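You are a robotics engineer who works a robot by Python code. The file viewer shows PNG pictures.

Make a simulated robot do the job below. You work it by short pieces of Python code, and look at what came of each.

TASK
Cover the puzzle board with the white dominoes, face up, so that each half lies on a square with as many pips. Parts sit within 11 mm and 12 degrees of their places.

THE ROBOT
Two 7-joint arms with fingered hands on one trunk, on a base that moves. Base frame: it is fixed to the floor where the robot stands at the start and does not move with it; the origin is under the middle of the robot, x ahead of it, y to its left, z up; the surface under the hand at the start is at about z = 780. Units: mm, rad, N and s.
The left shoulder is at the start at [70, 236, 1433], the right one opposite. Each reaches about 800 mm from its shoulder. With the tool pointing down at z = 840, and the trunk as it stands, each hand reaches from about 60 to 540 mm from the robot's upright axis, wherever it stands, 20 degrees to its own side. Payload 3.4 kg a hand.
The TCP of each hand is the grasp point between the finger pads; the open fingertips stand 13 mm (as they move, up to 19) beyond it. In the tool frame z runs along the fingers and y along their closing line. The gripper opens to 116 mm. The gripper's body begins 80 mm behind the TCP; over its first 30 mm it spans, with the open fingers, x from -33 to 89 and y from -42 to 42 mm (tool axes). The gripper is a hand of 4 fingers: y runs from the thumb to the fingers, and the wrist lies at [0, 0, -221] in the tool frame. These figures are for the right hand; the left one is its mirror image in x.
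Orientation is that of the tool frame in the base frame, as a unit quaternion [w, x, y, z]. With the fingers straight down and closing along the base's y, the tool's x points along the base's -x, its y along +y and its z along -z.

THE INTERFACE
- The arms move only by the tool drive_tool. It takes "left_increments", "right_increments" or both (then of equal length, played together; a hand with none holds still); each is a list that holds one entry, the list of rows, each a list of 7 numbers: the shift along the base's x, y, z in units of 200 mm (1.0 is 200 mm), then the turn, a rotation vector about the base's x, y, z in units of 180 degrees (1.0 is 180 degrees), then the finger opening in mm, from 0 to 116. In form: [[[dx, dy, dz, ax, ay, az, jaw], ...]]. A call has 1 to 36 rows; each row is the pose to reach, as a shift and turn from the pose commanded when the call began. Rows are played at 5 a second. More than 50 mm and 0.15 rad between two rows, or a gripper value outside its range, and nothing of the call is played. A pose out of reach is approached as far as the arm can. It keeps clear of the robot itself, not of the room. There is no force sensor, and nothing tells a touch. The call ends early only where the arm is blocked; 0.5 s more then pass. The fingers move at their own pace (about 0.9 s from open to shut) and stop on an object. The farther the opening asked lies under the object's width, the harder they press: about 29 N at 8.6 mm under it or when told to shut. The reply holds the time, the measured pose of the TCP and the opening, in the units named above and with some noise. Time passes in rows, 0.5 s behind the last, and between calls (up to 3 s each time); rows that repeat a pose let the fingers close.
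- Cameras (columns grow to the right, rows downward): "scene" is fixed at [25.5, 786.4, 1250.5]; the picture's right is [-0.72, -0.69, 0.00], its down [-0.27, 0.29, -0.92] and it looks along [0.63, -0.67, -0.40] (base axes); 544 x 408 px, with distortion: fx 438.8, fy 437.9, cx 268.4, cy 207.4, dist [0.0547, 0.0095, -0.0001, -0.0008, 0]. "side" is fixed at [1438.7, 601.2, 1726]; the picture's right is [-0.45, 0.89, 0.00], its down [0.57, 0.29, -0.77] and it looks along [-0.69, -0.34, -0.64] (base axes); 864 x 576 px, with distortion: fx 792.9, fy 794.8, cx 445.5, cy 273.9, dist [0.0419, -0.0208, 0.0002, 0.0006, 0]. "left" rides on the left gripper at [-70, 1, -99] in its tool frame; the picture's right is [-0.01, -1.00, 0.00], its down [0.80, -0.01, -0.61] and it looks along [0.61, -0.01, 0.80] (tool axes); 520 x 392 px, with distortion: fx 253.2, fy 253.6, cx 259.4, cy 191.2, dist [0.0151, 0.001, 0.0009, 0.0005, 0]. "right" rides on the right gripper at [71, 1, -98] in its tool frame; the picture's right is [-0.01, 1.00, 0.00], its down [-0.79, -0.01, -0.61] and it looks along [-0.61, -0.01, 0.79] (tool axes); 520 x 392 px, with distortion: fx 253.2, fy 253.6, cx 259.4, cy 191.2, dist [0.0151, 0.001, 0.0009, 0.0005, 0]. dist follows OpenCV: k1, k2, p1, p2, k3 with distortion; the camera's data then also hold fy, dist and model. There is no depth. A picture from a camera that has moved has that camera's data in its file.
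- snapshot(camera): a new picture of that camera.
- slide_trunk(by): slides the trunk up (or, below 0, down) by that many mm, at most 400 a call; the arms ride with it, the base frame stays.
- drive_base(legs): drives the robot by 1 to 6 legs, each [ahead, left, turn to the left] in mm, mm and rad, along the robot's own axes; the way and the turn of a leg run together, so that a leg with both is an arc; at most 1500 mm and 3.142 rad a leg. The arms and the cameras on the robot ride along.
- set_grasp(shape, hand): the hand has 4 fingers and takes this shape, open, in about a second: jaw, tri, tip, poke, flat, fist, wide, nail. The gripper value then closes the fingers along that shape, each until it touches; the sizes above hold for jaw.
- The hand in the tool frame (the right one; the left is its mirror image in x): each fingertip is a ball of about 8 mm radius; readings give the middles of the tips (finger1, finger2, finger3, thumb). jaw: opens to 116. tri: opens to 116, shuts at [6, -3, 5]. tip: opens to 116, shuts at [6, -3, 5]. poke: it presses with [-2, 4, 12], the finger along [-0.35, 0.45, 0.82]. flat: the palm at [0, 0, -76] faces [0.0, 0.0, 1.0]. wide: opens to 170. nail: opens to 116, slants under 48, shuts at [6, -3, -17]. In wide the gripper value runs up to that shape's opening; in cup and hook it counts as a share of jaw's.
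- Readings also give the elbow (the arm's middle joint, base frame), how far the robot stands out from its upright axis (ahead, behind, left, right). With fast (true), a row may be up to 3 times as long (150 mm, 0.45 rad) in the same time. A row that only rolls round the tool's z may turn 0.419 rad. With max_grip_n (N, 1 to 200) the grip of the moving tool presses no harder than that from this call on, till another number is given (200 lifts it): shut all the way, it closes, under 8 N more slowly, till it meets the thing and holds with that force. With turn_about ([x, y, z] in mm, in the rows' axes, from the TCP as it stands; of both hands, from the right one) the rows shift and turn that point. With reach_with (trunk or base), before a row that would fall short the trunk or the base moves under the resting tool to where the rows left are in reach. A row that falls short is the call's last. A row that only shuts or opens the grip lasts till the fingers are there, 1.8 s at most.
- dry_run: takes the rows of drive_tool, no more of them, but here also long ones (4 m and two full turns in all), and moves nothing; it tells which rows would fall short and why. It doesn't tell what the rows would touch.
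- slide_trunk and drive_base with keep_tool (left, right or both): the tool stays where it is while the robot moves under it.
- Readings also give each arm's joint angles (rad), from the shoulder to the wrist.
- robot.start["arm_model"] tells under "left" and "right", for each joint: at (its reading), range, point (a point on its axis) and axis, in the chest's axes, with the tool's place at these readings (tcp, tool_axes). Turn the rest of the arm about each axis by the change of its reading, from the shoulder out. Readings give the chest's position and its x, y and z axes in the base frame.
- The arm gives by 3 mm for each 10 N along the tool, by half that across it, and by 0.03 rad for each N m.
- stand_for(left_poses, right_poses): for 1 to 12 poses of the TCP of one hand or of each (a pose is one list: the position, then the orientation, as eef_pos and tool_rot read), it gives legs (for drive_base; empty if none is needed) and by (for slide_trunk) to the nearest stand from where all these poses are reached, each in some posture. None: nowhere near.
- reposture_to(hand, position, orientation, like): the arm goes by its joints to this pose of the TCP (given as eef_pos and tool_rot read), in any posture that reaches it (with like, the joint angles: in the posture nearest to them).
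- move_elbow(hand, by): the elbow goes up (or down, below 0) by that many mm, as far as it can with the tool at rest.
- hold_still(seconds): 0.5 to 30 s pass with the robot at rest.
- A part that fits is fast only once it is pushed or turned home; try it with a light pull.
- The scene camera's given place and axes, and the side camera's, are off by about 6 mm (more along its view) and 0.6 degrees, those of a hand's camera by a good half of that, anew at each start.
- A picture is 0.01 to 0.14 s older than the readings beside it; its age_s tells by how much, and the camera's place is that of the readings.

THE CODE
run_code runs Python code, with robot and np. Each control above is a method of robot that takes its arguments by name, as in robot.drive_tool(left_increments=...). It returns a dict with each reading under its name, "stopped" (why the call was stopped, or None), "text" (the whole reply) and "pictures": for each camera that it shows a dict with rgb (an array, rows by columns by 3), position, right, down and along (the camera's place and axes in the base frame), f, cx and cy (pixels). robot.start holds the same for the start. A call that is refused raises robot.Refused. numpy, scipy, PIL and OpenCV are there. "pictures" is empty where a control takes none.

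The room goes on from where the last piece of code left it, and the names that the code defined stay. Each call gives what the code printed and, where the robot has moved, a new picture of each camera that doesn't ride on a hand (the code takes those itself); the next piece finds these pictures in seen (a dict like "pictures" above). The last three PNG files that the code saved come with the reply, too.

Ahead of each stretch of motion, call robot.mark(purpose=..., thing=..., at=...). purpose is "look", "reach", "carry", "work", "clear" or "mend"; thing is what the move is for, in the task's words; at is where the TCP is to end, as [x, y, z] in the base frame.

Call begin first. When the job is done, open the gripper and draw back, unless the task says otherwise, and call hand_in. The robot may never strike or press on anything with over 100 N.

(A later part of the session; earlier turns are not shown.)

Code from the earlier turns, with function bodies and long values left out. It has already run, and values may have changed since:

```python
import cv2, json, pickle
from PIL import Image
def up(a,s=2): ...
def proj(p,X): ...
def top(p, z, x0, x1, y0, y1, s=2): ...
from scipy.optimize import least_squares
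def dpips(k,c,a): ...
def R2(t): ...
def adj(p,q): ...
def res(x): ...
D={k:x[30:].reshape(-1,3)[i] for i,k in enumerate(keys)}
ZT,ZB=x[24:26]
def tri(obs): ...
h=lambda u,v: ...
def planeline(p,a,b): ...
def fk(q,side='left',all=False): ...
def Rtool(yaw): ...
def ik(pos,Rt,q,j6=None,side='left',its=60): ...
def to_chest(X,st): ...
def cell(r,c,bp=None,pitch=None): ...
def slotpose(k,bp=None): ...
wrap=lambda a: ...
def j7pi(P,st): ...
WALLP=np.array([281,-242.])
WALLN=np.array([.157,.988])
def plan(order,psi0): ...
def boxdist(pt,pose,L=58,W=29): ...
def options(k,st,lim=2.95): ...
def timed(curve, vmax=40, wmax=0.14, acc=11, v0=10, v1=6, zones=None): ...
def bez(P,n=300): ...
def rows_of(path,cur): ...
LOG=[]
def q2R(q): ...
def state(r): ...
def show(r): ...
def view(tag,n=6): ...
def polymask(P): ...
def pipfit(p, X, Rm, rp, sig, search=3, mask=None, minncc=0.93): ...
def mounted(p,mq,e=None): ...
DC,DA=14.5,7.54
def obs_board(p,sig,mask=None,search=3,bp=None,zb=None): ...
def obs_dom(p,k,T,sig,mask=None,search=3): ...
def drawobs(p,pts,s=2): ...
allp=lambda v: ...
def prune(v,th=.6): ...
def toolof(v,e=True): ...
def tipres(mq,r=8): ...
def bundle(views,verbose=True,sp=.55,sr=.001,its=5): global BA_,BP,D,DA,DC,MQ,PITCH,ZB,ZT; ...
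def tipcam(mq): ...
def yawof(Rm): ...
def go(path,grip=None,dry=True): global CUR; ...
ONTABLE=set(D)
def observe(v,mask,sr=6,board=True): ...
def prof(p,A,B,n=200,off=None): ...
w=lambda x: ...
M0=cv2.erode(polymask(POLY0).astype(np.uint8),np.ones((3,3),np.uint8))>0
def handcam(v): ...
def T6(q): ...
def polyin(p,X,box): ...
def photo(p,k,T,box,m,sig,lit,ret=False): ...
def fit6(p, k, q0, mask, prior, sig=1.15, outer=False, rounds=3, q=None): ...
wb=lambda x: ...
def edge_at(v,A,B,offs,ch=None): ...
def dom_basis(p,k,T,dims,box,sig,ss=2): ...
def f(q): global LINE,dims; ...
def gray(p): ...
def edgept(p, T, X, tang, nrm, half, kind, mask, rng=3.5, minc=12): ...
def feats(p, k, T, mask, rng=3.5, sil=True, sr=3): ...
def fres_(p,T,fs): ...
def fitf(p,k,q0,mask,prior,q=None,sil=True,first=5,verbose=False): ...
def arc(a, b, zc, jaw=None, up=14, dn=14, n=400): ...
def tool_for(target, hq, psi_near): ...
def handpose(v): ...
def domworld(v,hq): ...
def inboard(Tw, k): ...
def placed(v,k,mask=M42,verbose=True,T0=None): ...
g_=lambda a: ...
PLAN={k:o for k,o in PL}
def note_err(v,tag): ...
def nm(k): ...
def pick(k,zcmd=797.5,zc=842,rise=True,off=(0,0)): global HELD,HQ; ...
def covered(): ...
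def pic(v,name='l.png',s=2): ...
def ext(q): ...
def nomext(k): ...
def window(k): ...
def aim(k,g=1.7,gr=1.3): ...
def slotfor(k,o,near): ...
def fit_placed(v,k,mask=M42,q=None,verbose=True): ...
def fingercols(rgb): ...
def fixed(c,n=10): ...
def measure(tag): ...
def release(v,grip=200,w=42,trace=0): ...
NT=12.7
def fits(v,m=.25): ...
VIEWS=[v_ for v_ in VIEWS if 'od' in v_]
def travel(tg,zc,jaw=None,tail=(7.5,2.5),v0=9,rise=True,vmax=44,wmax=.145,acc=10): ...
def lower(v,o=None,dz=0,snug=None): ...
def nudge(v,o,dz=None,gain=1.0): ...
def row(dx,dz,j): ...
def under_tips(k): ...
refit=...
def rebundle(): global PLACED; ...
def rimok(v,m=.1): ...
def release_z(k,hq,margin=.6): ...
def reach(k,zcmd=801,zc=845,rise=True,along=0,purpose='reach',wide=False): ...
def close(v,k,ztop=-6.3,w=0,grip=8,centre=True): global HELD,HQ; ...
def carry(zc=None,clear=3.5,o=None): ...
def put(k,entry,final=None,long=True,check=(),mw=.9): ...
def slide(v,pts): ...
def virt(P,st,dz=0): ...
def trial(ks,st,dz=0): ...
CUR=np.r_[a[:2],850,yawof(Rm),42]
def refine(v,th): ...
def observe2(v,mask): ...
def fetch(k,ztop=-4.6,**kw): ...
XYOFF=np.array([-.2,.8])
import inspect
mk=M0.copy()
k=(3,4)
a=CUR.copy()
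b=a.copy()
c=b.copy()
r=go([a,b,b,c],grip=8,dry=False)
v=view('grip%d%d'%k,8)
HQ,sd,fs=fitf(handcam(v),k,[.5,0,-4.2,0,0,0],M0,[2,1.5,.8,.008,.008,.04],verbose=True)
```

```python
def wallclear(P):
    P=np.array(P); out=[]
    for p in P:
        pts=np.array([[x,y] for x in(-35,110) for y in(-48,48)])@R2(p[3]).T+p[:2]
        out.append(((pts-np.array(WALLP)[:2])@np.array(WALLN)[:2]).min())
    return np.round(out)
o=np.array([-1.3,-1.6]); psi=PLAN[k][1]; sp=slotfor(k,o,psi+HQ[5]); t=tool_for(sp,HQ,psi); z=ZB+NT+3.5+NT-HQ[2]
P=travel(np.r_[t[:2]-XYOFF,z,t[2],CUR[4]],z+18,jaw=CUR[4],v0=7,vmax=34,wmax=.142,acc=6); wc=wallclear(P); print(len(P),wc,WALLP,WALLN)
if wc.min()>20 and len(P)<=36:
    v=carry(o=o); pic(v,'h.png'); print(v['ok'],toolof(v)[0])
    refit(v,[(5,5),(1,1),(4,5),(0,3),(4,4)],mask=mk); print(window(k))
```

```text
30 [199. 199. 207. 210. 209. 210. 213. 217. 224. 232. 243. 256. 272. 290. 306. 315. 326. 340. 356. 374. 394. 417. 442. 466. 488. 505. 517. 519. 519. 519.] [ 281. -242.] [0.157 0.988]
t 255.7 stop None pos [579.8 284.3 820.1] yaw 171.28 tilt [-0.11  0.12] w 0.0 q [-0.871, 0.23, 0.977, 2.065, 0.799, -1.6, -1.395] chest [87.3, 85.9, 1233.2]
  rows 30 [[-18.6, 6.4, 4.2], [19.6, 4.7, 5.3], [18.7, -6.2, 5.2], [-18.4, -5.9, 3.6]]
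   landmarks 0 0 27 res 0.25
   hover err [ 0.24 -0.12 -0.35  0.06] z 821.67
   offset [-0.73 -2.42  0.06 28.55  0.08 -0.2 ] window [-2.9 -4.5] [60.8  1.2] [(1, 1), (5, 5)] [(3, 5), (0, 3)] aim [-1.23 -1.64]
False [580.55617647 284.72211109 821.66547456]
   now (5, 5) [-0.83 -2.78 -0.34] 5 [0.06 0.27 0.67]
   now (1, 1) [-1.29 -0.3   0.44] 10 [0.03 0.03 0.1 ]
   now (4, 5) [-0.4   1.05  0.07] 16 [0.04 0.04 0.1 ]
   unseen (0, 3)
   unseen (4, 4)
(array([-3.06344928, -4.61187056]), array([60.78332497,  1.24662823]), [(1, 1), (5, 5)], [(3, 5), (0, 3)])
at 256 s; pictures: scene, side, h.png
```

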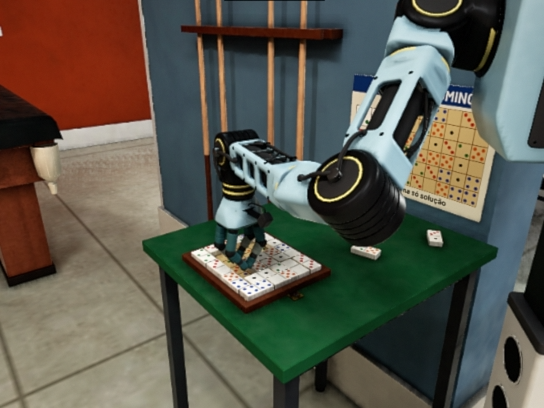

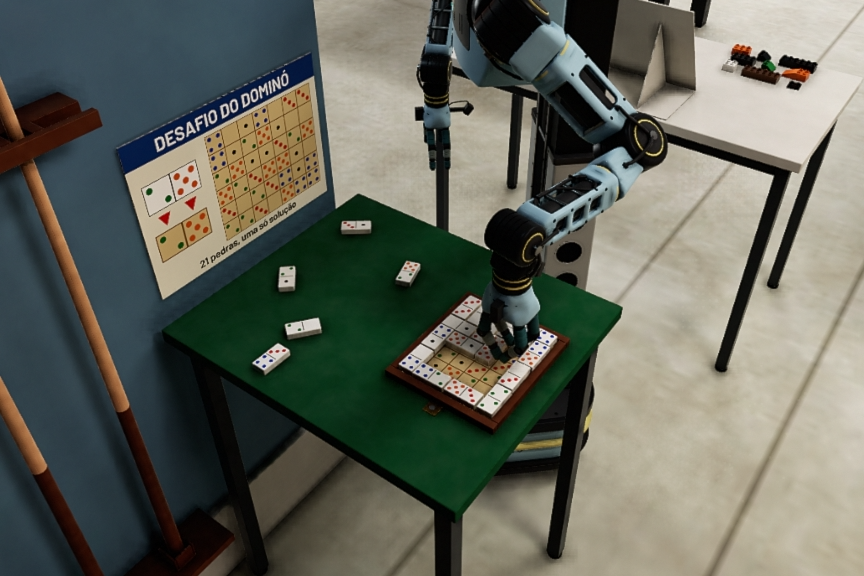

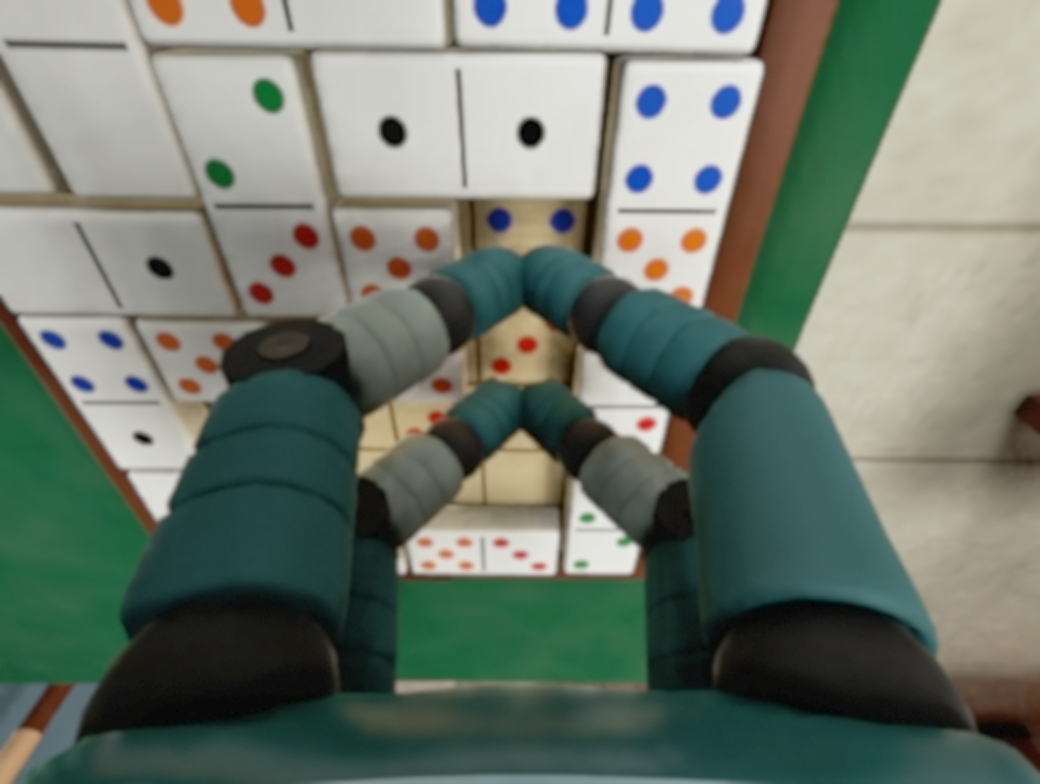

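```python
np.set_printoptions(suppress=True,linewidth=200)
print(np.round(np.c_[P[:10,:3],np.degrees(P[:10,3])],1)); print(D[k],np.degrees(D[k][2]))
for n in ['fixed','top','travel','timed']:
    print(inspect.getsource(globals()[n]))
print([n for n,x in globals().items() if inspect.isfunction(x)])
```

```text
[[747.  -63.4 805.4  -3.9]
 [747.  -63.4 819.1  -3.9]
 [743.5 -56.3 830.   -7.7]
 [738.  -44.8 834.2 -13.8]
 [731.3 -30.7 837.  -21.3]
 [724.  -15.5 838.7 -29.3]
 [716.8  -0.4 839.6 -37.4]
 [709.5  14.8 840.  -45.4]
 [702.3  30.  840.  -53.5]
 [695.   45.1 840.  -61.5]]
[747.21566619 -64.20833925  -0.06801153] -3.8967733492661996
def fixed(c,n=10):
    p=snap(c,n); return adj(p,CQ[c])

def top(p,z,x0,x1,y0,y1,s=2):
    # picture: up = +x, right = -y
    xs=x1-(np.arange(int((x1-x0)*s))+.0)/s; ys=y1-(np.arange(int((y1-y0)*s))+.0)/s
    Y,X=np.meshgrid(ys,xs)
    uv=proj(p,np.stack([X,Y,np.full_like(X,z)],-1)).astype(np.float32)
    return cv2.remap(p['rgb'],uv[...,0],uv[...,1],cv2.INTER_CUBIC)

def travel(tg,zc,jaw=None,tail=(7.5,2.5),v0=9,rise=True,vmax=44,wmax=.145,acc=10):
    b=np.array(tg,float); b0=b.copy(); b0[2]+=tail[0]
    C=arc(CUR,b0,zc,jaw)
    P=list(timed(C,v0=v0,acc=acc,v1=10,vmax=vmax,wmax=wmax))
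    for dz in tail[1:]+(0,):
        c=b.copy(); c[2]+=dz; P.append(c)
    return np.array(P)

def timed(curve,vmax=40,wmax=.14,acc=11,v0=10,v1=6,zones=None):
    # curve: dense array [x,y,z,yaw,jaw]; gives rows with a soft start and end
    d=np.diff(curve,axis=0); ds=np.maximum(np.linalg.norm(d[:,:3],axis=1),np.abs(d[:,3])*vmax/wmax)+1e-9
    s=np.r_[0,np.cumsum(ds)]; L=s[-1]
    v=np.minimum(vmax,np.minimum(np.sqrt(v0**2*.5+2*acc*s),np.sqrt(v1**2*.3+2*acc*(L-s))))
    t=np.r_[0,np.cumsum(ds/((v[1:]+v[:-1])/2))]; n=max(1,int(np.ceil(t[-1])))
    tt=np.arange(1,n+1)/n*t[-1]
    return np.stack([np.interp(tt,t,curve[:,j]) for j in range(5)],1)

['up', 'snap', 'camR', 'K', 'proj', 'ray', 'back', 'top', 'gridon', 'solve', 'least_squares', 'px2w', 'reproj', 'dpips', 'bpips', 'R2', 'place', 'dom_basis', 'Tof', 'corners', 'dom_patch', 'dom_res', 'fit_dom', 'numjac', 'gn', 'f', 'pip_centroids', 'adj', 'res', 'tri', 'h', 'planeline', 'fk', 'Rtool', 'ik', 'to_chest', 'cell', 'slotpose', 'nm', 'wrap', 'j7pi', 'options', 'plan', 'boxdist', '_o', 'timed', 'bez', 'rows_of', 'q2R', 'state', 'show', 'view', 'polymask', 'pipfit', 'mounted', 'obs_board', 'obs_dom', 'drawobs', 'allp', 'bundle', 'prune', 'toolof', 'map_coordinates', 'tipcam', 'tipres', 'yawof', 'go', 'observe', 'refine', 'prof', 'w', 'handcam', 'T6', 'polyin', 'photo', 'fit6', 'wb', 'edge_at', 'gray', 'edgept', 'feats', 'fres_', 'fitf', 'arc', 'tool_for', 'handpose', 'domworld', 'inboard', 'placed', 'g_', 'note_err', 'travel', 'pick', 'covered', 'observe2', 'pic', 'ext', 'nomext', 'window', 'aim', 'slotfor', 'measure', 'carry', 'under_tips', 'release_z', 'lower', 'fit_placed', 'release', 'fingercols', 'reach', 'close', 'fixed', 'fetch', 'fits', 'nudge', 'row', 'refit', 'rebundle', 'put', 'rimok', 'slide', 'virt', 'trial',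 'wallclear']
at 256 s; pictures: none, as the robot has not moved
```

```python
ps=fixed('side'); Image.fromarray(g_(top(ps,ZT,640,800,-140,20,5))).save('t.png')
```

```text
at 256 s; pictures: t.png
```

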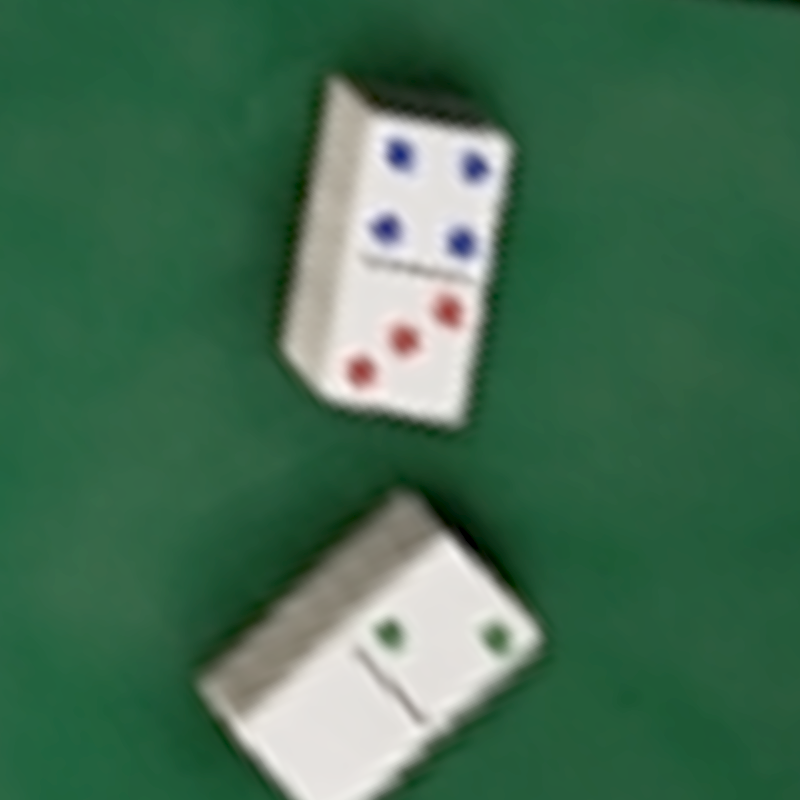

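```python
for i,p in enumerate(VIEWS):
    if p['tag'].startswith(('grip','hover','lift','regrip')):
        r=p['r']; 
        try: fc=fingercols(p['rgb'])
        except Exception as e: fc=None
        print(i,p['tag'],'t %.1f'%r['time'] if 'time' in r else [kk for kk in r][:5],'w',r['left_width'],'fc',fc,'cmd',np.round(r.get('cmd',[0]*5),1))
```

```text
5 grip33 ['stopped', 'text', 'time_s', 'left_eef_pos', 'left_tool_rot'] w 26.5 fc [-1, 292, 233, 286] cmd [514.9  97.3 798.8  -0.1   0. ]
6 hover33 ['stopped', 'text', 'time_s', 'left_eef_pos', 'left_tool_rot'] w 26.6 fc [-1, 293, -1, 286] cmd [502.8 178.3 818.   -0.1   0. ]
10 grip00 ['stopped', 'text', 'time_s', 'left_eef_pos', 'left_tool_rot'] w 24.5 fc [226, 289, 231, 301] cmd [589.6  56.7 797.5  -1.5   0. ]
11 hover00 ['stopped', 'text', 'time_s', 'left_eef_pos', 'left_tool_rot'] w 24.1 fc [-1, 290, -1, 288] cmd [508.7 205.  821.9  -0.2   0. ]
16 grip05 ['stopped', 'text', 'time_s', 'left_eef_pos', 'left_tool_rot'] w 25.3 fc [-1, 291, 210, 286] cmd [349.3  33.5 799.1  -0.2  24.5]
17 hover05 ['stopped', 'text', 'time_s', 'left_eef_pos', 'left_tool_rot'] w 25.6 fc [232, 292, 251, 270] cmd [501.5 253.3 823.6  -1.7  24.5]
19 grip05 ['stopped', 'text', 'time_s', 'left_eef_pos', 'left_tool_rot'] w 25.5 fc [232, 292, 234, 310] cmd [408.8 168.6 798.8  -1.7   0. ]
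20 hover05 ['stopped', 'text', 'time_s', 'left_eef_pos', 'left_tool_rot'] w 25.5 fc [232, 292, 235, 289] cmd [502.  257.3 823.5  -1.7   0. ]
24 grip44 ['stopped', 'text', 'time_s', 'left_eef_pos', 'left_tool_rot'] w 26.4 fc [247, 276, 236, 290] cmd [332.6 -32.8 799.6  -1.5   0. ]
25 hover44 ['stopped', 'text', 'time_s', 'left_eef_pos', 'left_tool_rot'] w 0.0 fc [257, -1, 257, 278] cmd [510.9 311.  823.9  -1.7   0. ]
27 grip01 ['stopped', 'text', 'time_s', 'left_eef_pos', 'left_tool_rot'] w 25.1 fc [231, 290, 233, 286] cmd [390.1 308.8 797.   -3.3   0. ]
28 hover01 ['stopped', 'text', 'time_s', 'left_eef_pos', 'left_tool_rot'] w 25.1 fc [230, 292, 231, 306] cmd [553.8 184.9 821.9  -1.7   0. ]
36 grip44 ['stopped', 'text', 'time_s', 'left_eef_pos', 'left_tool_rot'] w 24.4 fc [250, 272, 233, 288] cmd [434.3 324.1 796.4  -1.9   0. ]
37 hover44 ['stopped', 'text', 'time_s', 'left_eef_pos', 'left_tool_rot'] w 24.7 fc [249, 272, 233, 290] cmd [509.7 310.8 821.7  -1.7   0. ]
41 grip14 ['stopped', 'text', 'time_s', 'left_eef_pos', 'left_tool_rot'] w 27.2 fc [251, 276, 234, 291] cmd [374.4 109.8 797.7  -1.7   0. ]
42 hover14 ['stopped', 'text', 'time_s', 'left_eef_pos', 'left_tool_rot'] w 27.2 fc [250, 277, 234, 306] cmd [595.  162.1 822.6  -3.3   0. ]
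46 grip45 ['stopped', 'text', 'time_s', 'left_eef_pos', 'left_tool_rot'] w 25.4 fc [247, 274, 218, 292] cmd [406.  -51.4 797.4  -1.3   0. ]
47 hover45 ['stopped', 'text', 'time_s', 'left_eef_pos', 'left_tool_rot'] w 25.4 fc [248, 273, 233, 287] cmd [557.3 319.8 822.4  -3.3   0. ]
51 grip03 ['stopped', 'text', 'time_s', 'left_eef_pos', 'left_tool_rot'] w 24.6 fc [229, 289, 231, 287] cmd [ 308.1 -153.8  797.2   -4.9    0. ]
52 hover03 ['stopped', 'text', 'time_s', 'left_eef_pos', 'left_tool_rot'] w 24.5 fc [-1, 291, -1, 287] cmd [615.2 310.3 822.6  -0.2   0. ]
56 grip22 ['stopped', 'text', 'time_s', 'left_eef_pos', 'left_tool_rot'] w 23.2 fc [232, 291, 232, 300] cmd [ 480.7 -144.5  797.6   -1.3    0. ]
57 hover22 ['stopped', 'text', 'time_s', 'left_eef_pos', 'left_tool_rot'] w 24.5 fc [-1, 293, -1, 289] cmd [673.9 301.7 822.6  -0.2   0. ]
61 grip11 ['stopped', 'text', 'time_s', 'left_eef_pos', 'left_tool_rot'] w 25.7 fc [233, 296, 234, 291] cmd [534.1 -50.2 797.4  -1.9   0. ]
62 hover11 ['stopped', 'text', 'time_s', 'left_eef_pos', 'left_tool_rot'] w 25.8 fc [234, 293, 235, 293] cmd [537.  278.9 822.9  -1.7   0. ]
66 grip15 ['stopped', 'text', 'time_s', 'left_eef_pos', 'left_tool_rot'] w 24.0 fc [232, 292, 235, 288] cmd [390.2 234.6 797.2  -2.3   0. ]
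67 hover15 ['stopped', 'text', 'time_s', 'left_eef_pos', 'left_tool_rot'] w 24.0 fc [232, 294, 234, 307] cmd [561.4 246.6 821.9  -1.7   0. ]
73 grip04 ['stopped', 'text', 'time_s', 'left_eef_pos', 'left_tool_rot'] w 26.3 fc [249, 275, -1, 288] cmd [677.1  54.1 797.7  -0.7   0. ]
74 hover04 ['stopped', 'text', 'time_s', 'left_eef_pos', 'left_tool_rot'] w 26.3 fc [246, 276, -1, 289] cmd [650.2 155.3 822.6  -0.2   0. ]
78 grip24 ['stopped', 'text', 'time_s', 'left_eef_pos', 'left_tool_rot'] w 24.8 fc [248, 274, -1, -1] cmd [753.6  22.6 797.1  -0.2   0. ]
79 hover24 ['stopped', 'text', 'time_s', 'left_eef_pos', 'left_tool_rot'] w 24.8 fc [248, 274, 233, 303] cmd [673.5 197.5 822.4  -1.7   0. ]
83 grip35 ['stopped', 'text', 'time_s', 'left_eef_pos', 'left_tool_rot'] w 25.3 fc [230, -1, -1, 286] cmd [788.4 244.  798.4  -0.9   0. ]
84 hover35 ['stopped', 'text', 'time_s', 'left_eef_pos', 'left_tool_rot'] w 24.8 fc [231, 294, 231, -1] cmd [682.4 256.5 822.3  -1.7   0. ]
88 grip23 ['stopped', 'text', 'time_s', 'left_eef_pos', 'left_tool_rot'] w 26.3 fc [225, 314, 231, 302] cmd [ 692.7 -195.2  797.1   -2.6    0. ]
89 hover23 ['stopped', 'text', 'time_s', 'left_eef_pos', 'left_tool_rot'] w 25.9 fc [212, 292, 212, 285] cmd [542.  230.9 822.   -0.1   0. ]
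94 grip55 ['stopped', 'text', 'time_s', 'left_eef_pos', 'left_tool_rot'] w 26.0 fc [-1, 292, 222, 286] cmd [776.9 151.9 798.3   0.1   0. ]
95 hover55 ['stopped', 'text', 'time_s', 'left_eef_pos', 'left_tool_rot'] w 25.8 fc [-1, 293, -1, 286] cmd [575.9 258.8 822.9  -0.1   0. ]
100 grip34 ['stopped', 'text', 'time_s', 'left_eef_pos', 'left_tool_rot'] w 26.4 fc [-1, 291, 224, 285] cmd [746.  -63.4 798.7  -0.1   0. ]
101 grip34 ['stopped', 'text', 'time_s', 'left_eef_pos', 'left_tool_rot'] w 23.8 fc [245, 273, 215, 288] cmd [747.  -63.4 797.5  -0.1   0. ]
102 hover34 ['stopped', 'text', 'time_s', 'left_eef_pos', 'left_tool_rot'] w 0.0 fc [257, 262, 257, 262] cmd [580.3 284.8 822.   -3.3   0. ]
at 256 s; pictures: none, as the robot has not moved
```

```python
from PIL import ImageDraw
idx=[24,101,100,94,88,66,36,51,56]
tiles=[]
for i in idx:
    im=Image.fromarray(up(g_(VIEWS[i]['rgb'][95:245,170:350]),3)); ImageDraw.Draw(im).text((5,5),'%d %s w%.1f'%(i,VIEWS[i]['tag'],VIEWS[i]['r']['left_width']),fill=(255,255,0)); tiles.append(np.array(im))
Image.fromarray(np.vstack([np.hstack(tiles[j*3:j*3+3]) for j in range(3)])).save('cmp.png')
ii=[i for i,r in enumerate(LOG) if r is VIEWS[101]['r']][0]
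for r in LOG[ii-2:ii+2]: print(r['text'][:900]); print()
```

```text
time_s: 245.0
left_eef_pos: [748.1, -64.4, 797.7]
left_tool_rot: [0.001, 0.035, 0.999, 0.001]
left_width: 42.0
left_shape: jaw
left_fingertips: [[-19.2, 28.9, 4.6], [19.6, 29.0, 5.2], [18.8, -29.0, 5.0], [-18.8, -28.2, 3.4]]
left_joint angles: [0.529, 0.272, 0.41, 1.065, 0.01, -1.651, 1.988]
left_elbow: [478.6, 76.3, 1026.6]
right_eef_pos: [-117.0, -202.8, 681.6]
right_tool_rot: [-0.002, 0.469, 0.883, -0.001]
right_width: 115.8
right_shape: jaw
right_fingertips: [[19.2, 66.4, 4.7], [-18.7, 65.2, 5.6], [-19.3, -65.2, 4.3], [19.2, -65.8, 4.8]]
right_joint angles: [-0.365, 1.342, -1.002, 2.058, 0.291, -0.728, -0.346]
right_elbow: [-292.5, -237.6, 1144.3]
left joints allow a turn about the tool's z of: [5.411, -1.396]
trunk travel left (down, up): [-741.0, 199.0]
robot x, y, heading: [84.8, 87.0, -0.978]
stands out: [562.0, 263.0, 546.0, 566.0]
chest position: [87.6, 82.7, 1234.6]
chest axes

time_s: 246.4
left_eef_pos: [746.6, -62.9, 798.5]
left_tool_rot: [0.001, 0.035, 0.999, 0.001]
left_width: 26.4
left_shape: jaw
left_fingertips: [[-18.5, 20.0, 3.5], [19.2, 20.0, 3.8], [18.9, -18.3, 5.1], [-19.1, -20.6, 3.5]]
left_joint angles: [0.515, 0.267, 0.414, 1.093, 0.012, -1.665, 1.988]
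left_elbow: [473.1, 83.6, 1020.0]
right_eef_pos: [-117.0, -202.8, 681.6]
right_tool_rot: [-0.002, 0.469, 0.883, -0.001]
right_width: 115.8
right_shape: jaw
right_fingertips: [[19.2, 66.4, 4.7], [-18.7, 65.2, 5.6], [-19.3, -65.2, 4.3], [19.2, -65.8, 4.8]]
right_joint angles: [-0.365, 1.342, -1.002, 2.058, 0.291, -0.728, -0.346]
right_elbow: [-292.5, -237.6, 1144.3]
left joints allow a turn about the tool's z of: [5.411, -1.396]
trunk travel left (down, up): [-741.0, 199.0]
robot x, y, heading: [84.8, 87.0, -0.978]
stands out: [559.0, 263.0, 545.0, 566.0]
chest position: [87.7, 82.7, 1234.6]
chest ax

time_s: 248.6
left_eef_pos: [747.8, -63.2, 796.2]
left_tool_rot: [0.001, 0.035, 0.999, 0.001]
left_width: 23.8
left_shape: jaw
left_fingertips: [[-19.2, 20.6, 5.5], [18.0, 19.5, 4.9], [18.9, -18.3, 5.1], [-19.2, -18.9, 3.6]]
left_joint angles: [0.518, 0.271, 0.414, 1.08, 0.012, -1.658, 1.986]
left_elbow: [478.2, 82.8, 1021.6]
right_eef_pos: [-115.6, -203.7, 681.3]
right_tool_rot: [-0.002, 0.469, 0.883, -0.001]
right_width: 115.8
right_shape: jaw
right_fingertips: [[19.2, 66.4, 4.7], [-18.7, 65.2, 5.6], [-19.3, -65.2, 4.3], [19.2, -65.8, 4.8]]
right_joint angles: [-0.365, 1.342, -1.002, 2.058, 0.291, -0.728, -0.346]
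right_elbow: [-292.5, -237.6, 1144.3]
left joints allow a turn about the tool's z of: [5.411, -1.396]
trunk travel left (down, up): [-741.0, 199.0]
robot x, y, heading: [84.8, 87.0, -0.978]
stands out: [559.0, 263.0, 546.0, 566.0]
chest position: [87.7, 82.7, 1234.6]
chest axe

time_s: 255.7
left_eef_pos: [579.8, 284.3, 820.1]
left_tool_rot: [-0.001, 0.997, -0.076, -0.001]
left_width: 0.0
left_shape: jaw
left_fingertips: [[-18.6, 6.4, 4.2], [19.6, 4.7, 5.3], [18.7, -6.2, 5.2], [-18.4, -5.9, 3.6]]
left_joint angles: [-0.871, 0.23, 0.977, 2.065, 0.799, -1.6, -1.395]
left_elbow: [284.1, 364.2, 1055.5]
right_eef_pos: [-117.3, -202.1, 681.1]
right_tool_rot: [-0.002, 0.469, 0.883, -0.001]
right_width: 115.8
right_shape: jaw
right_fingertips: [[19.2, 66.4, 4.7], [-18.7, 65.2, 5.6], [-19.3, -65.2, 4.3], [19.2, -65.8, 4.8]]
right_joint angles: [-0.363, 1.339, -1.002, 2.053, 0.295, -0.728, -0.349]
right_elbow: [-296.5, -239.7, 1148.9]
left joints allow a turn about the tool's z of: [1.745, -6.283]
trunk travel left (down, up): [-741.0, 199.0]
robot x, y, heading: [84.8, 87.0, -0.978]
stands out: [263.0, 263.0, 573.0, 566.0]
chest position: [87.3, 85.9, 1233.2]
chest axes
at 256 s; pictures: cmp.png
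```

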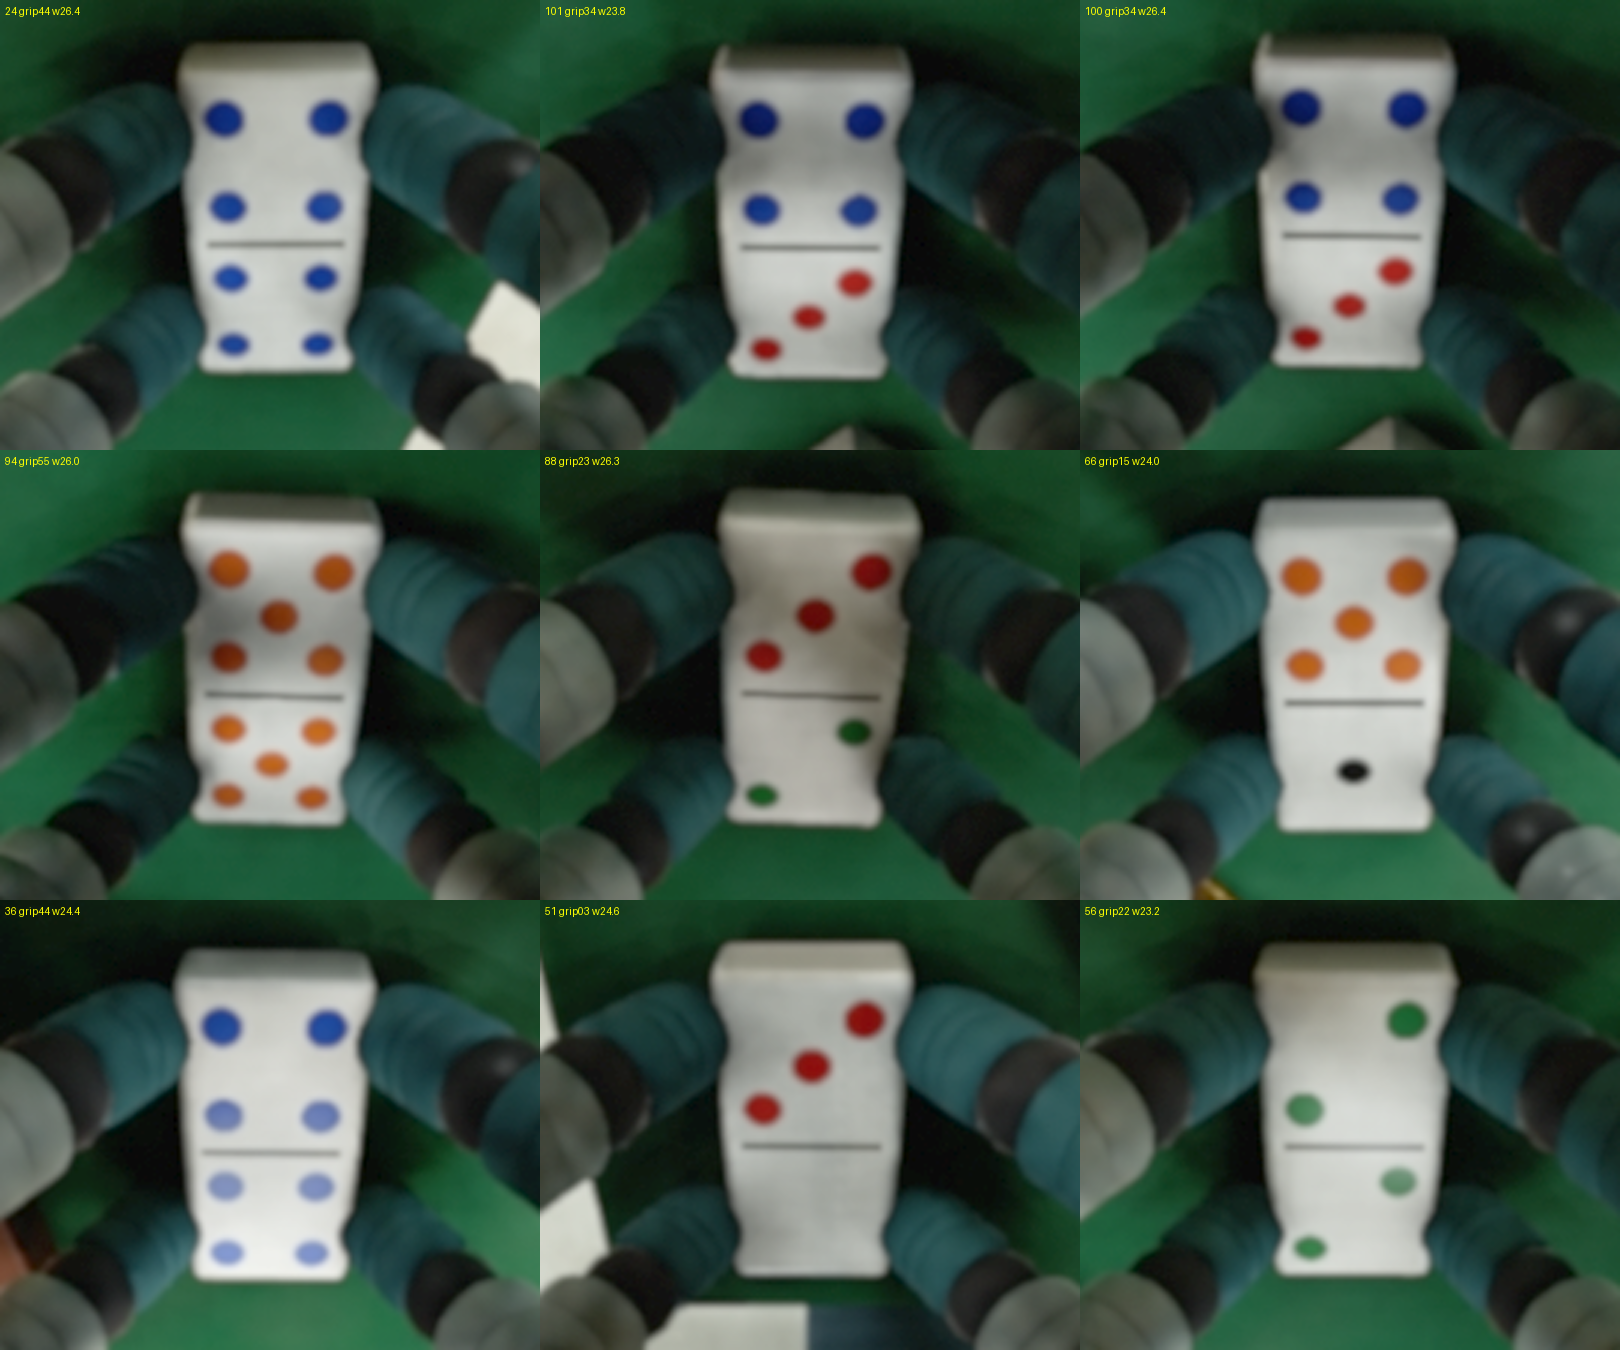

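```python
HELD=None; ONTABLE.add((3,4))
gray(ps); MS=np.ones(ps['rgb'].shape[:2],bool)
def sidefit(ps,k,d):
    q=np.array([d[0],d[1],ZT,0,0,d[2]])
    for sr in (3,2,2):
        ob=obs_dom(ps,k,T6(q),1.15,MS,sr)
        if len(ob)<2: return None
        X=np.array([dpips(k,DC,DA)[i] for i,c in ob]); U=np.array([c for i,c in ob])
        rr=least_squares(lambda x:(proj(ps,np.c_[X@R2(x[2]).T+x[:2],np.full(len(X),ZT)])-U).ravel(),[q[0],q[1],q[5]])
        q[[0,1,5]]=rr.x
    return rr.x,len(ob),np.sqrt(np.mean(rr.fun**2))
for kk,d in [((3,4),[746,-63.4,np.radians(-10)])]+[(j,D[j]) for j in [(0,2),(1,2),(1,3),(2,5)]]:
    r_=sidefit(ps,kk,d); print(kk,np.round(d,2),r_)
```

```text
(3, 4) [746.   -63.4   -0.17] (array([746.05311653, -63.50051181,  -0.18015763]), 7, np.float64(0.06481345935499713))
(0, 2) [663.05 -57.91  -0.83] (array([662.90387579, -58.06182907,  -0.82181967]), 2, np.float64(0.0040986023632671575))
(1, 2) [ 566.64 -160.41   -2.56] None
(1, 3) [ 373.37 -130.62   -1.06] None
(2, 5) [453.98  31.56  -3.  ] None
at 256 s; pictures: none, as the robot has not moved
```

```python
D[(3,4)]=np.array([746.1,-63.4,-0.180]); k=(3,4)
PLAN[k]=(np.radians(-190.3),np.radians(-9.0),0,0)
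tg=np.r_[D[k][:2]-XYOFF,ZT+6,PLAN[k][0],42]
P=travel(tg,845,v0=7); print(len(P),wallclear(P)); print(np.round(P,1))
print(robot.dry_run(left_increments=[rows_of(P,CUR)])['text'])
for j in [(0,2),(1,2),(1,3),(2,5)]: print(j,np.round(np.degrees(PLAN[j][:2])))
```

```text
16 [519. 509. 487. 458. 424. 390. 356. 322. 287. 253. 224. 202. 200. 200. 200. 200.]
[[580.3 284.8 831.1  -3.3   0. ]
 [585.6 273.8 840.5  -3.3   1.9]
 [597.  249.8 843.5  -3.3   9. ]
 [612.2 217.8 844.9  -3.3  18.4]
 [629.9 180.5 845.   -3.3  28. ]
 [647.7 143.2 845.   -3.3  35.7]
 [665.4 105.9 845.   -3.3  40.6]
 [683.2  68.6 845.   -3.3  42. ]
 [700.9  31.2 845.   -3.3  42. ]
 [718.6  -6.  844.4  -3.3  42. ]
 [734.  -38.4 841.1  -3.3  42. ]
 [745.  -61.6 832.7  -3.3  42. ]
 [746.3 -64.2 815.3  -3.3  42. ]
 [746.3 -64.2 805.8  -3.3  42. ]
 [746.3 -64.2 800.8  -3.3  42. ]
 [746.3 -64.2 798.3  -3.3  42. ]]
every row is in reach
left fingertips at the last pose, as now bent (base frame): [[727.0, -66.0, 794.0], [765.0, -71.0, 792.0], [766.0, -60.0, 792.0], [729.0, -54.0, 794.0]]
(0, 2) [ -47. -189.]
(1, 2) [-147. -189.]
(1, 3) [-241.  -99.]
(2, 5) [-172.  -99.]
at 256 s; pictures: scene, side
```

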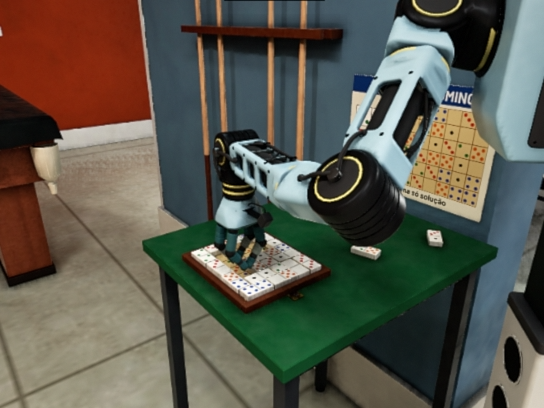

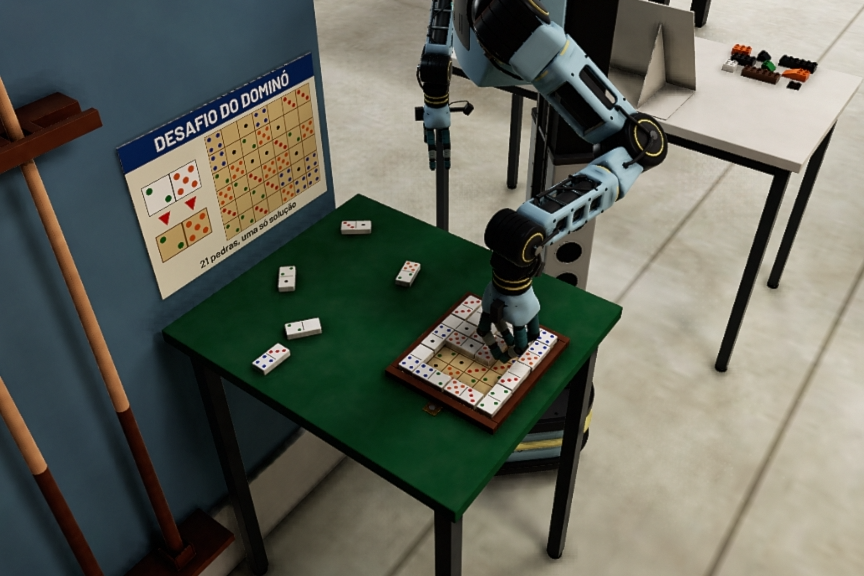

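```python
v=fetch(k,ztop=-4.3,purpose='mend'); pic(v,'g.png'); print(HQ)
def watch(n=10):
    ims=[]; ws=[]
    for i in range(n):
        s=robot.snapshot(camera='left'); ws.append((s.get('time_s'),s.get('left_width'))); ims.append(s['pictures']['left']['rgb'].astype(np.float32).mean(2))
    ref=v['rgb'].astype(np.float32).mean(2); out=[]
    for im in ims:
        sh=[cv2.phaseCorrelate(ref[y0:y1,x0:x1],im[y0:y1,x0:x1])[0][0] for (x0,x1,y0,y1) in((60,200,150,230),(330,460,150,230))]
        out.append(np.round(sh,2).tolist())
    print(ws); print(out)
watch()
```

```text
t 259.7 stop None pos [747.6 -64.9 796.5] yaw 169.79 tilt [0.03 0.34] w 40.3 q [0.464, 0.571, -0.054, 1.073, 0.529, -1.587, -0.993] chest [88.7, 82.7, 1233.8]
  rows 16
   landmarks 0 0 0 res 0.00
   at err [ 2.13 -0.29 -0.58  0.1 ] z 797.69
   fit (3, 4) [  1.43  -0.74  -4.51   0.04  -0.08 179.98] sd [0.12 0.02 0.18 0.16 0.15 0.08] {'pip': 14, 'line': 4, 'lend': 2, 'ntop': 3, 'far': 3, 'side': 10} rms 1.0
t 261.1 stop None pos [746.4 -63.1 795.7] yaw 169.79 tilt [0.03 0.34] w 28.1 q [0.463, 0.571, -0.054, 1.08, 0.529, -1.588, -0.991] chest [88.7, 82.8, 1233.7]
   [[-18.7, 18.3, 4.3], [18.6, 19.3, 4.0], [19.2, -21.2, 4.2], [-19.5, -20.9, 4.2]]
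   landmarks 0 0 0 res 0.00
   grip err [0.66 0.2  0.73 0.02] z 798.79
   fit (3, 4) [  1.18  -1.2   -4.67   0.55  -0.14 179.07] sd [0.16 0.02 0.25 0.34 0.24 0.1 ] {'pip': 12, 'line': 4, 'lend': 2, 'ntop': 3, 'far': 3, 'side': 6} rms 1.0
[ 1.1824091  -1.20474994 -4.67492475  0.00956223 -0.00237841  3.12506751]
[(None, None), (None, None), (None, None), (None, None), (None, None), (None, None), (None, None), (None, None), (None, None), (None, None)]
[[-0.01, 0.49], [0.03, 0.51], [0.07, 0.45], [-0.01, 0.52], [-0.06, 0.48], [0.0, 0.46], [-0.03, 0.48], [-0.02, 0.52], [-0.09, 0.43], [-0.02, 0.44]]
at 261 s; pictures: scene, side, g.png
```

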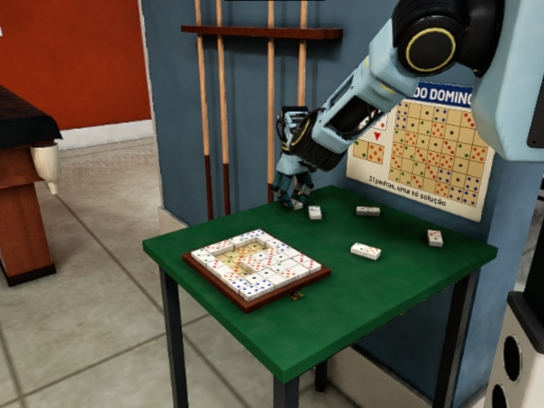

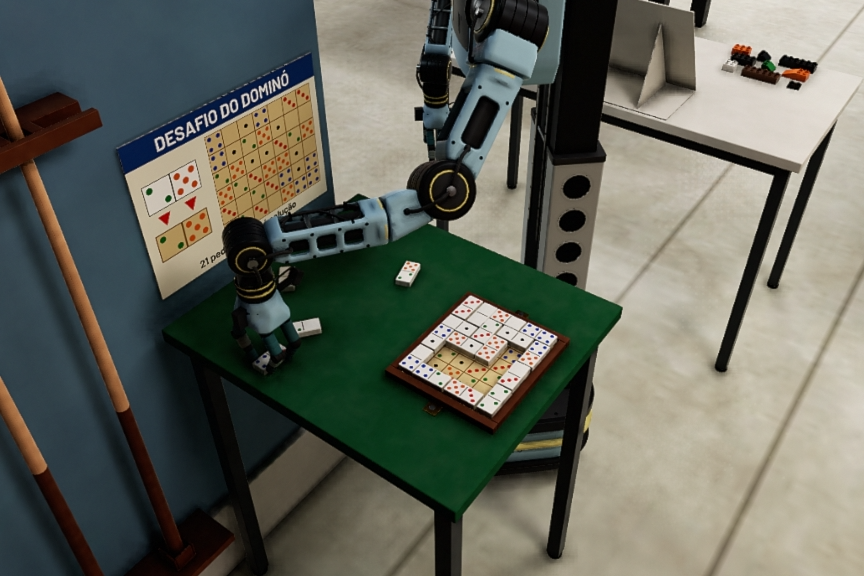

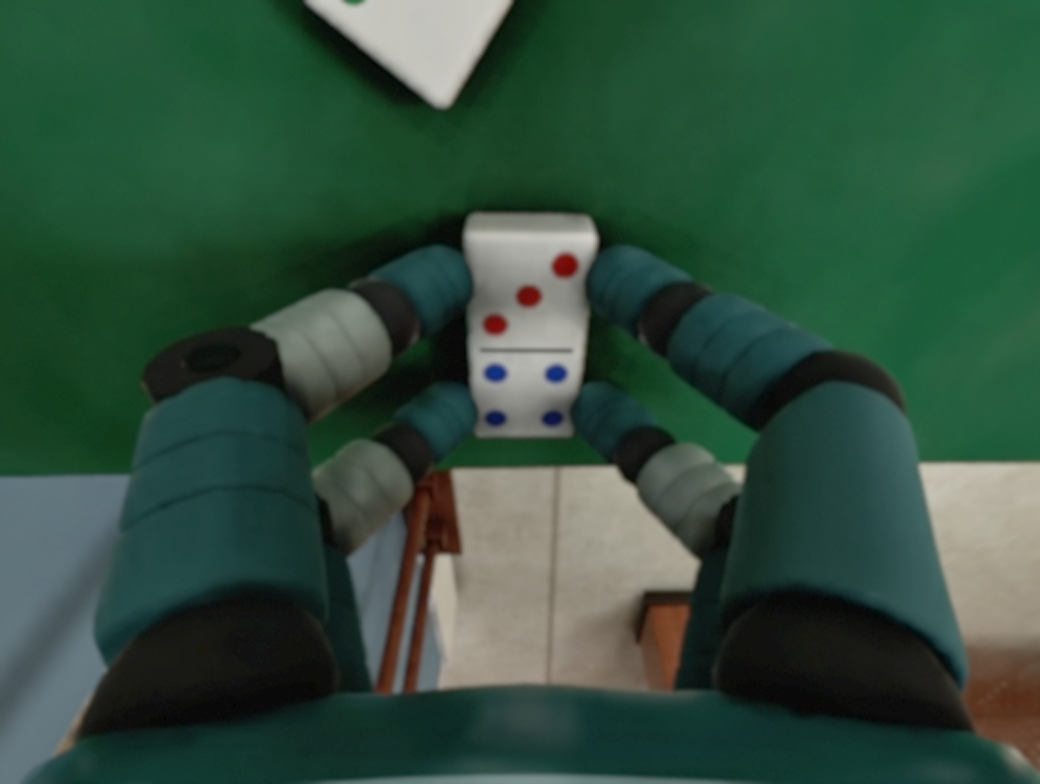

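```python
def carry2(o,clear=3.5,zc=None,split=2,wmax=.142):
    k=HELD; psi=PLAN[k][1]; sp=slotfor(k,np.array(o,float),psi+HQ[5]); t=tool_for(sp,HQ,psi)
    z=ZB+NT+clear+NT-HQ[2]; tg=np.r_[t[:2]-XYOFF,z,t[2],CUR[4]]
    P=travel(tg,zc or z+18,jaw=CUR[4],v0=7,vmax=34,wmax=wmax,acc=6)
    assert wallclear(P).min()>15, wallclear(P)
    t_=robot.dry_run(left_increments=[rows_of(P[-36:] if len(P)>36 else P,CUR)])['text']; assert 'every row is in reach' in t_,t_
    robot.mark(purpose='carry',thing=nm(k),at=[round(t[0]),round(t[1]),round(release_z(k,HQ))])
    if split:
        r=go(P[:split],dry=False); P=P[split:]
        vv=view('lift%d%d'%k,2); q,sd,fs=fitf(handcam(vv),k,HQ,M0,[.5,.5,.8,.01,.01,.01],first=3,sil=False,verbose=True)
        if r['left_width']<20 or sd is None or q[2]<-5.6: pic(vv,'l.png'); raise RuntimeError('check the lift')
    r=go(P,dry=False); print('  rows',len(P),r['left_fingertips'])
    return measure('hover')
v=carry2([-1.3,-1.6]); pic(v,'h.png'); print(v['ok'],toolof(v)[0])
refit(v,[(5,5),(1,1),(4,5),(0,3),(2,2)],mask=mk); print(window(k))
```

```text
t 262.0 stop None pos [746.5 -61.7 818. ] yaw 169.79 tilt [0.14 0.33] w 27.9 q [0.454, 0.59, -0.04, 1.15, 0.543, -1.649, -0.974] chest [88.7, 82.8, 1233.7]
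   fit (3, 4) [  1.19  -1.08  -4.77   0.51  -0.56 178.83] sd [0.17 0.02 0.27 0.31 0.28 0.1 ] {'pip': 12, 'line': 4, 'lend': 2, 'ntop': 3} rms 1.0
t 269.0 stop None pos [579.9 288.3 822.1] yaw -8.15 tilt [ 0.11 -0.01] w 0.0 q [-0.122, -0.108, 1.375, 2.07, 0.106, -1.937, 1.066] chest [86.5, 83.9, 1234.2]
  rows 28 [[-19.0, 5.4, 5.0], [18.3, 4.8, 5.4], [18.7, -6.1, 4.9], [-18.1, -6.0, 3.9]]
   landmarks 7 0 15 res 0.20
   hover err [-0.16  1.22 -0.79 -0.16] z 822.08
   offset [-1.28 -1.13 -0.16 28.11 -0.31 -0.53] window [-3.1 -4.6] [60.8  1.2] [(1, 1), (5, 5)] [(3, 5), (0, 3)] aim [-1.36 -1.68]
False [578.72747023 287.09346416 822.08003735]
   now (5, 5) [-1.59 -4.03  2.22] 5 [0.15 0.31 0.83]
   unseen (1, 1)
   unseen (4, 5)
   unseen (0, 3)
   unseen (2, 2)
(array([-3.06344928, -4.91944682]), array([60.78332497,  1.24662823]), [(1, 1), (5, 5)], [(3, 5), (0, 3)])
at 269 s; pictures: scene, side, h.png
```

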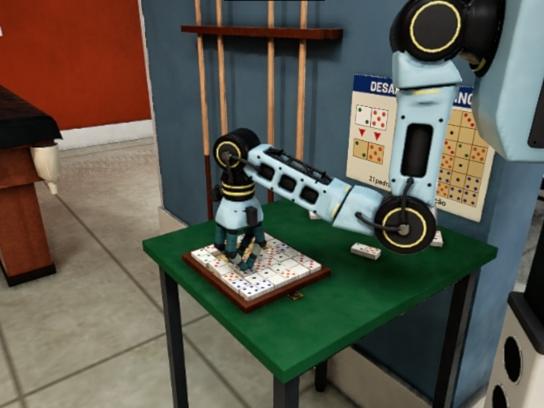

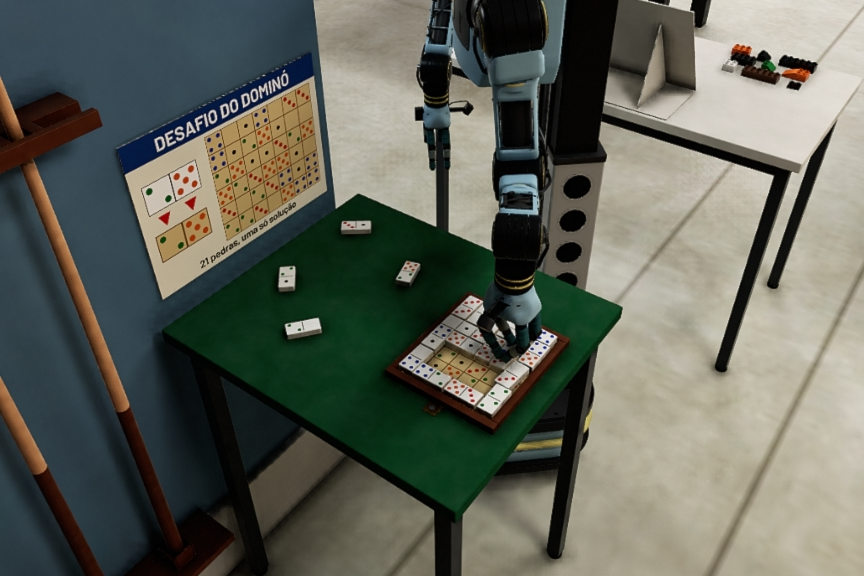

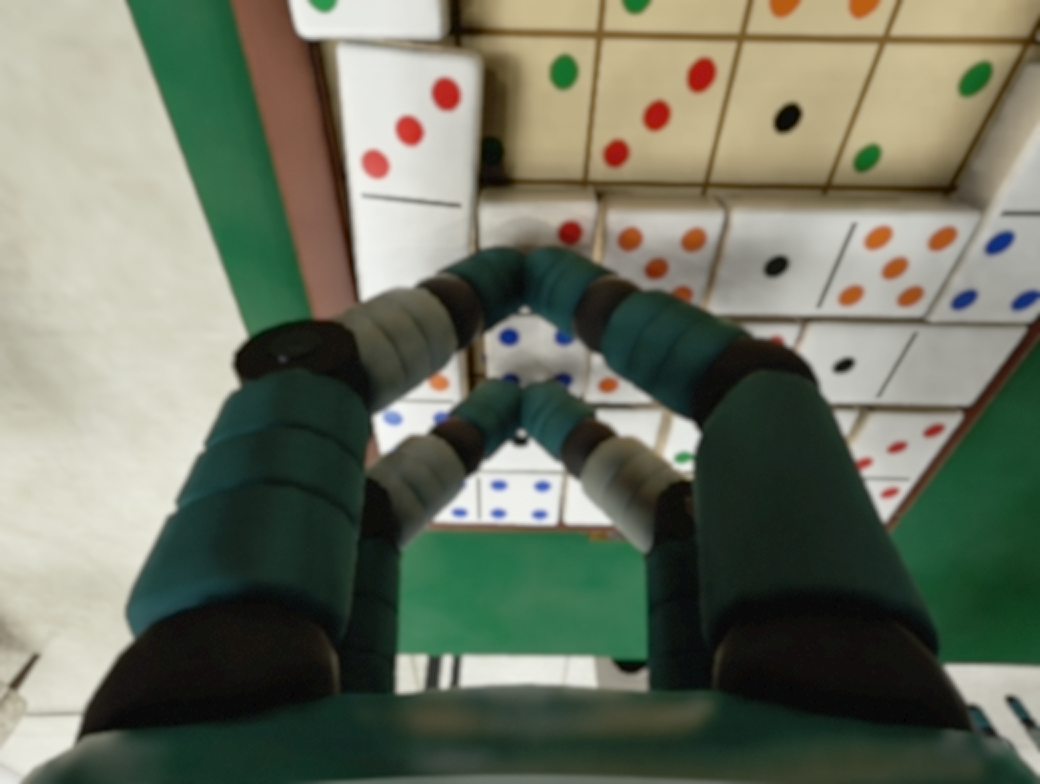

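```python
HELD=None
ps=fixed('side',12); pc=fixed('scene',12)
Image.fromarray(up(g_(ps['rgb'][290:440,400:590]),6)).save('s.png')
Image.fromarray(up(g_(pc['rgb'][225:320,175:340]),7)).save('c.png')
vv=view('mis34',12); Image.fromarray(up(g_(vv['rgb'][0:280,110:400]),4)).save('l.png')
```

```text
at 269 s; pictures: s.png, c.png, l.png
```

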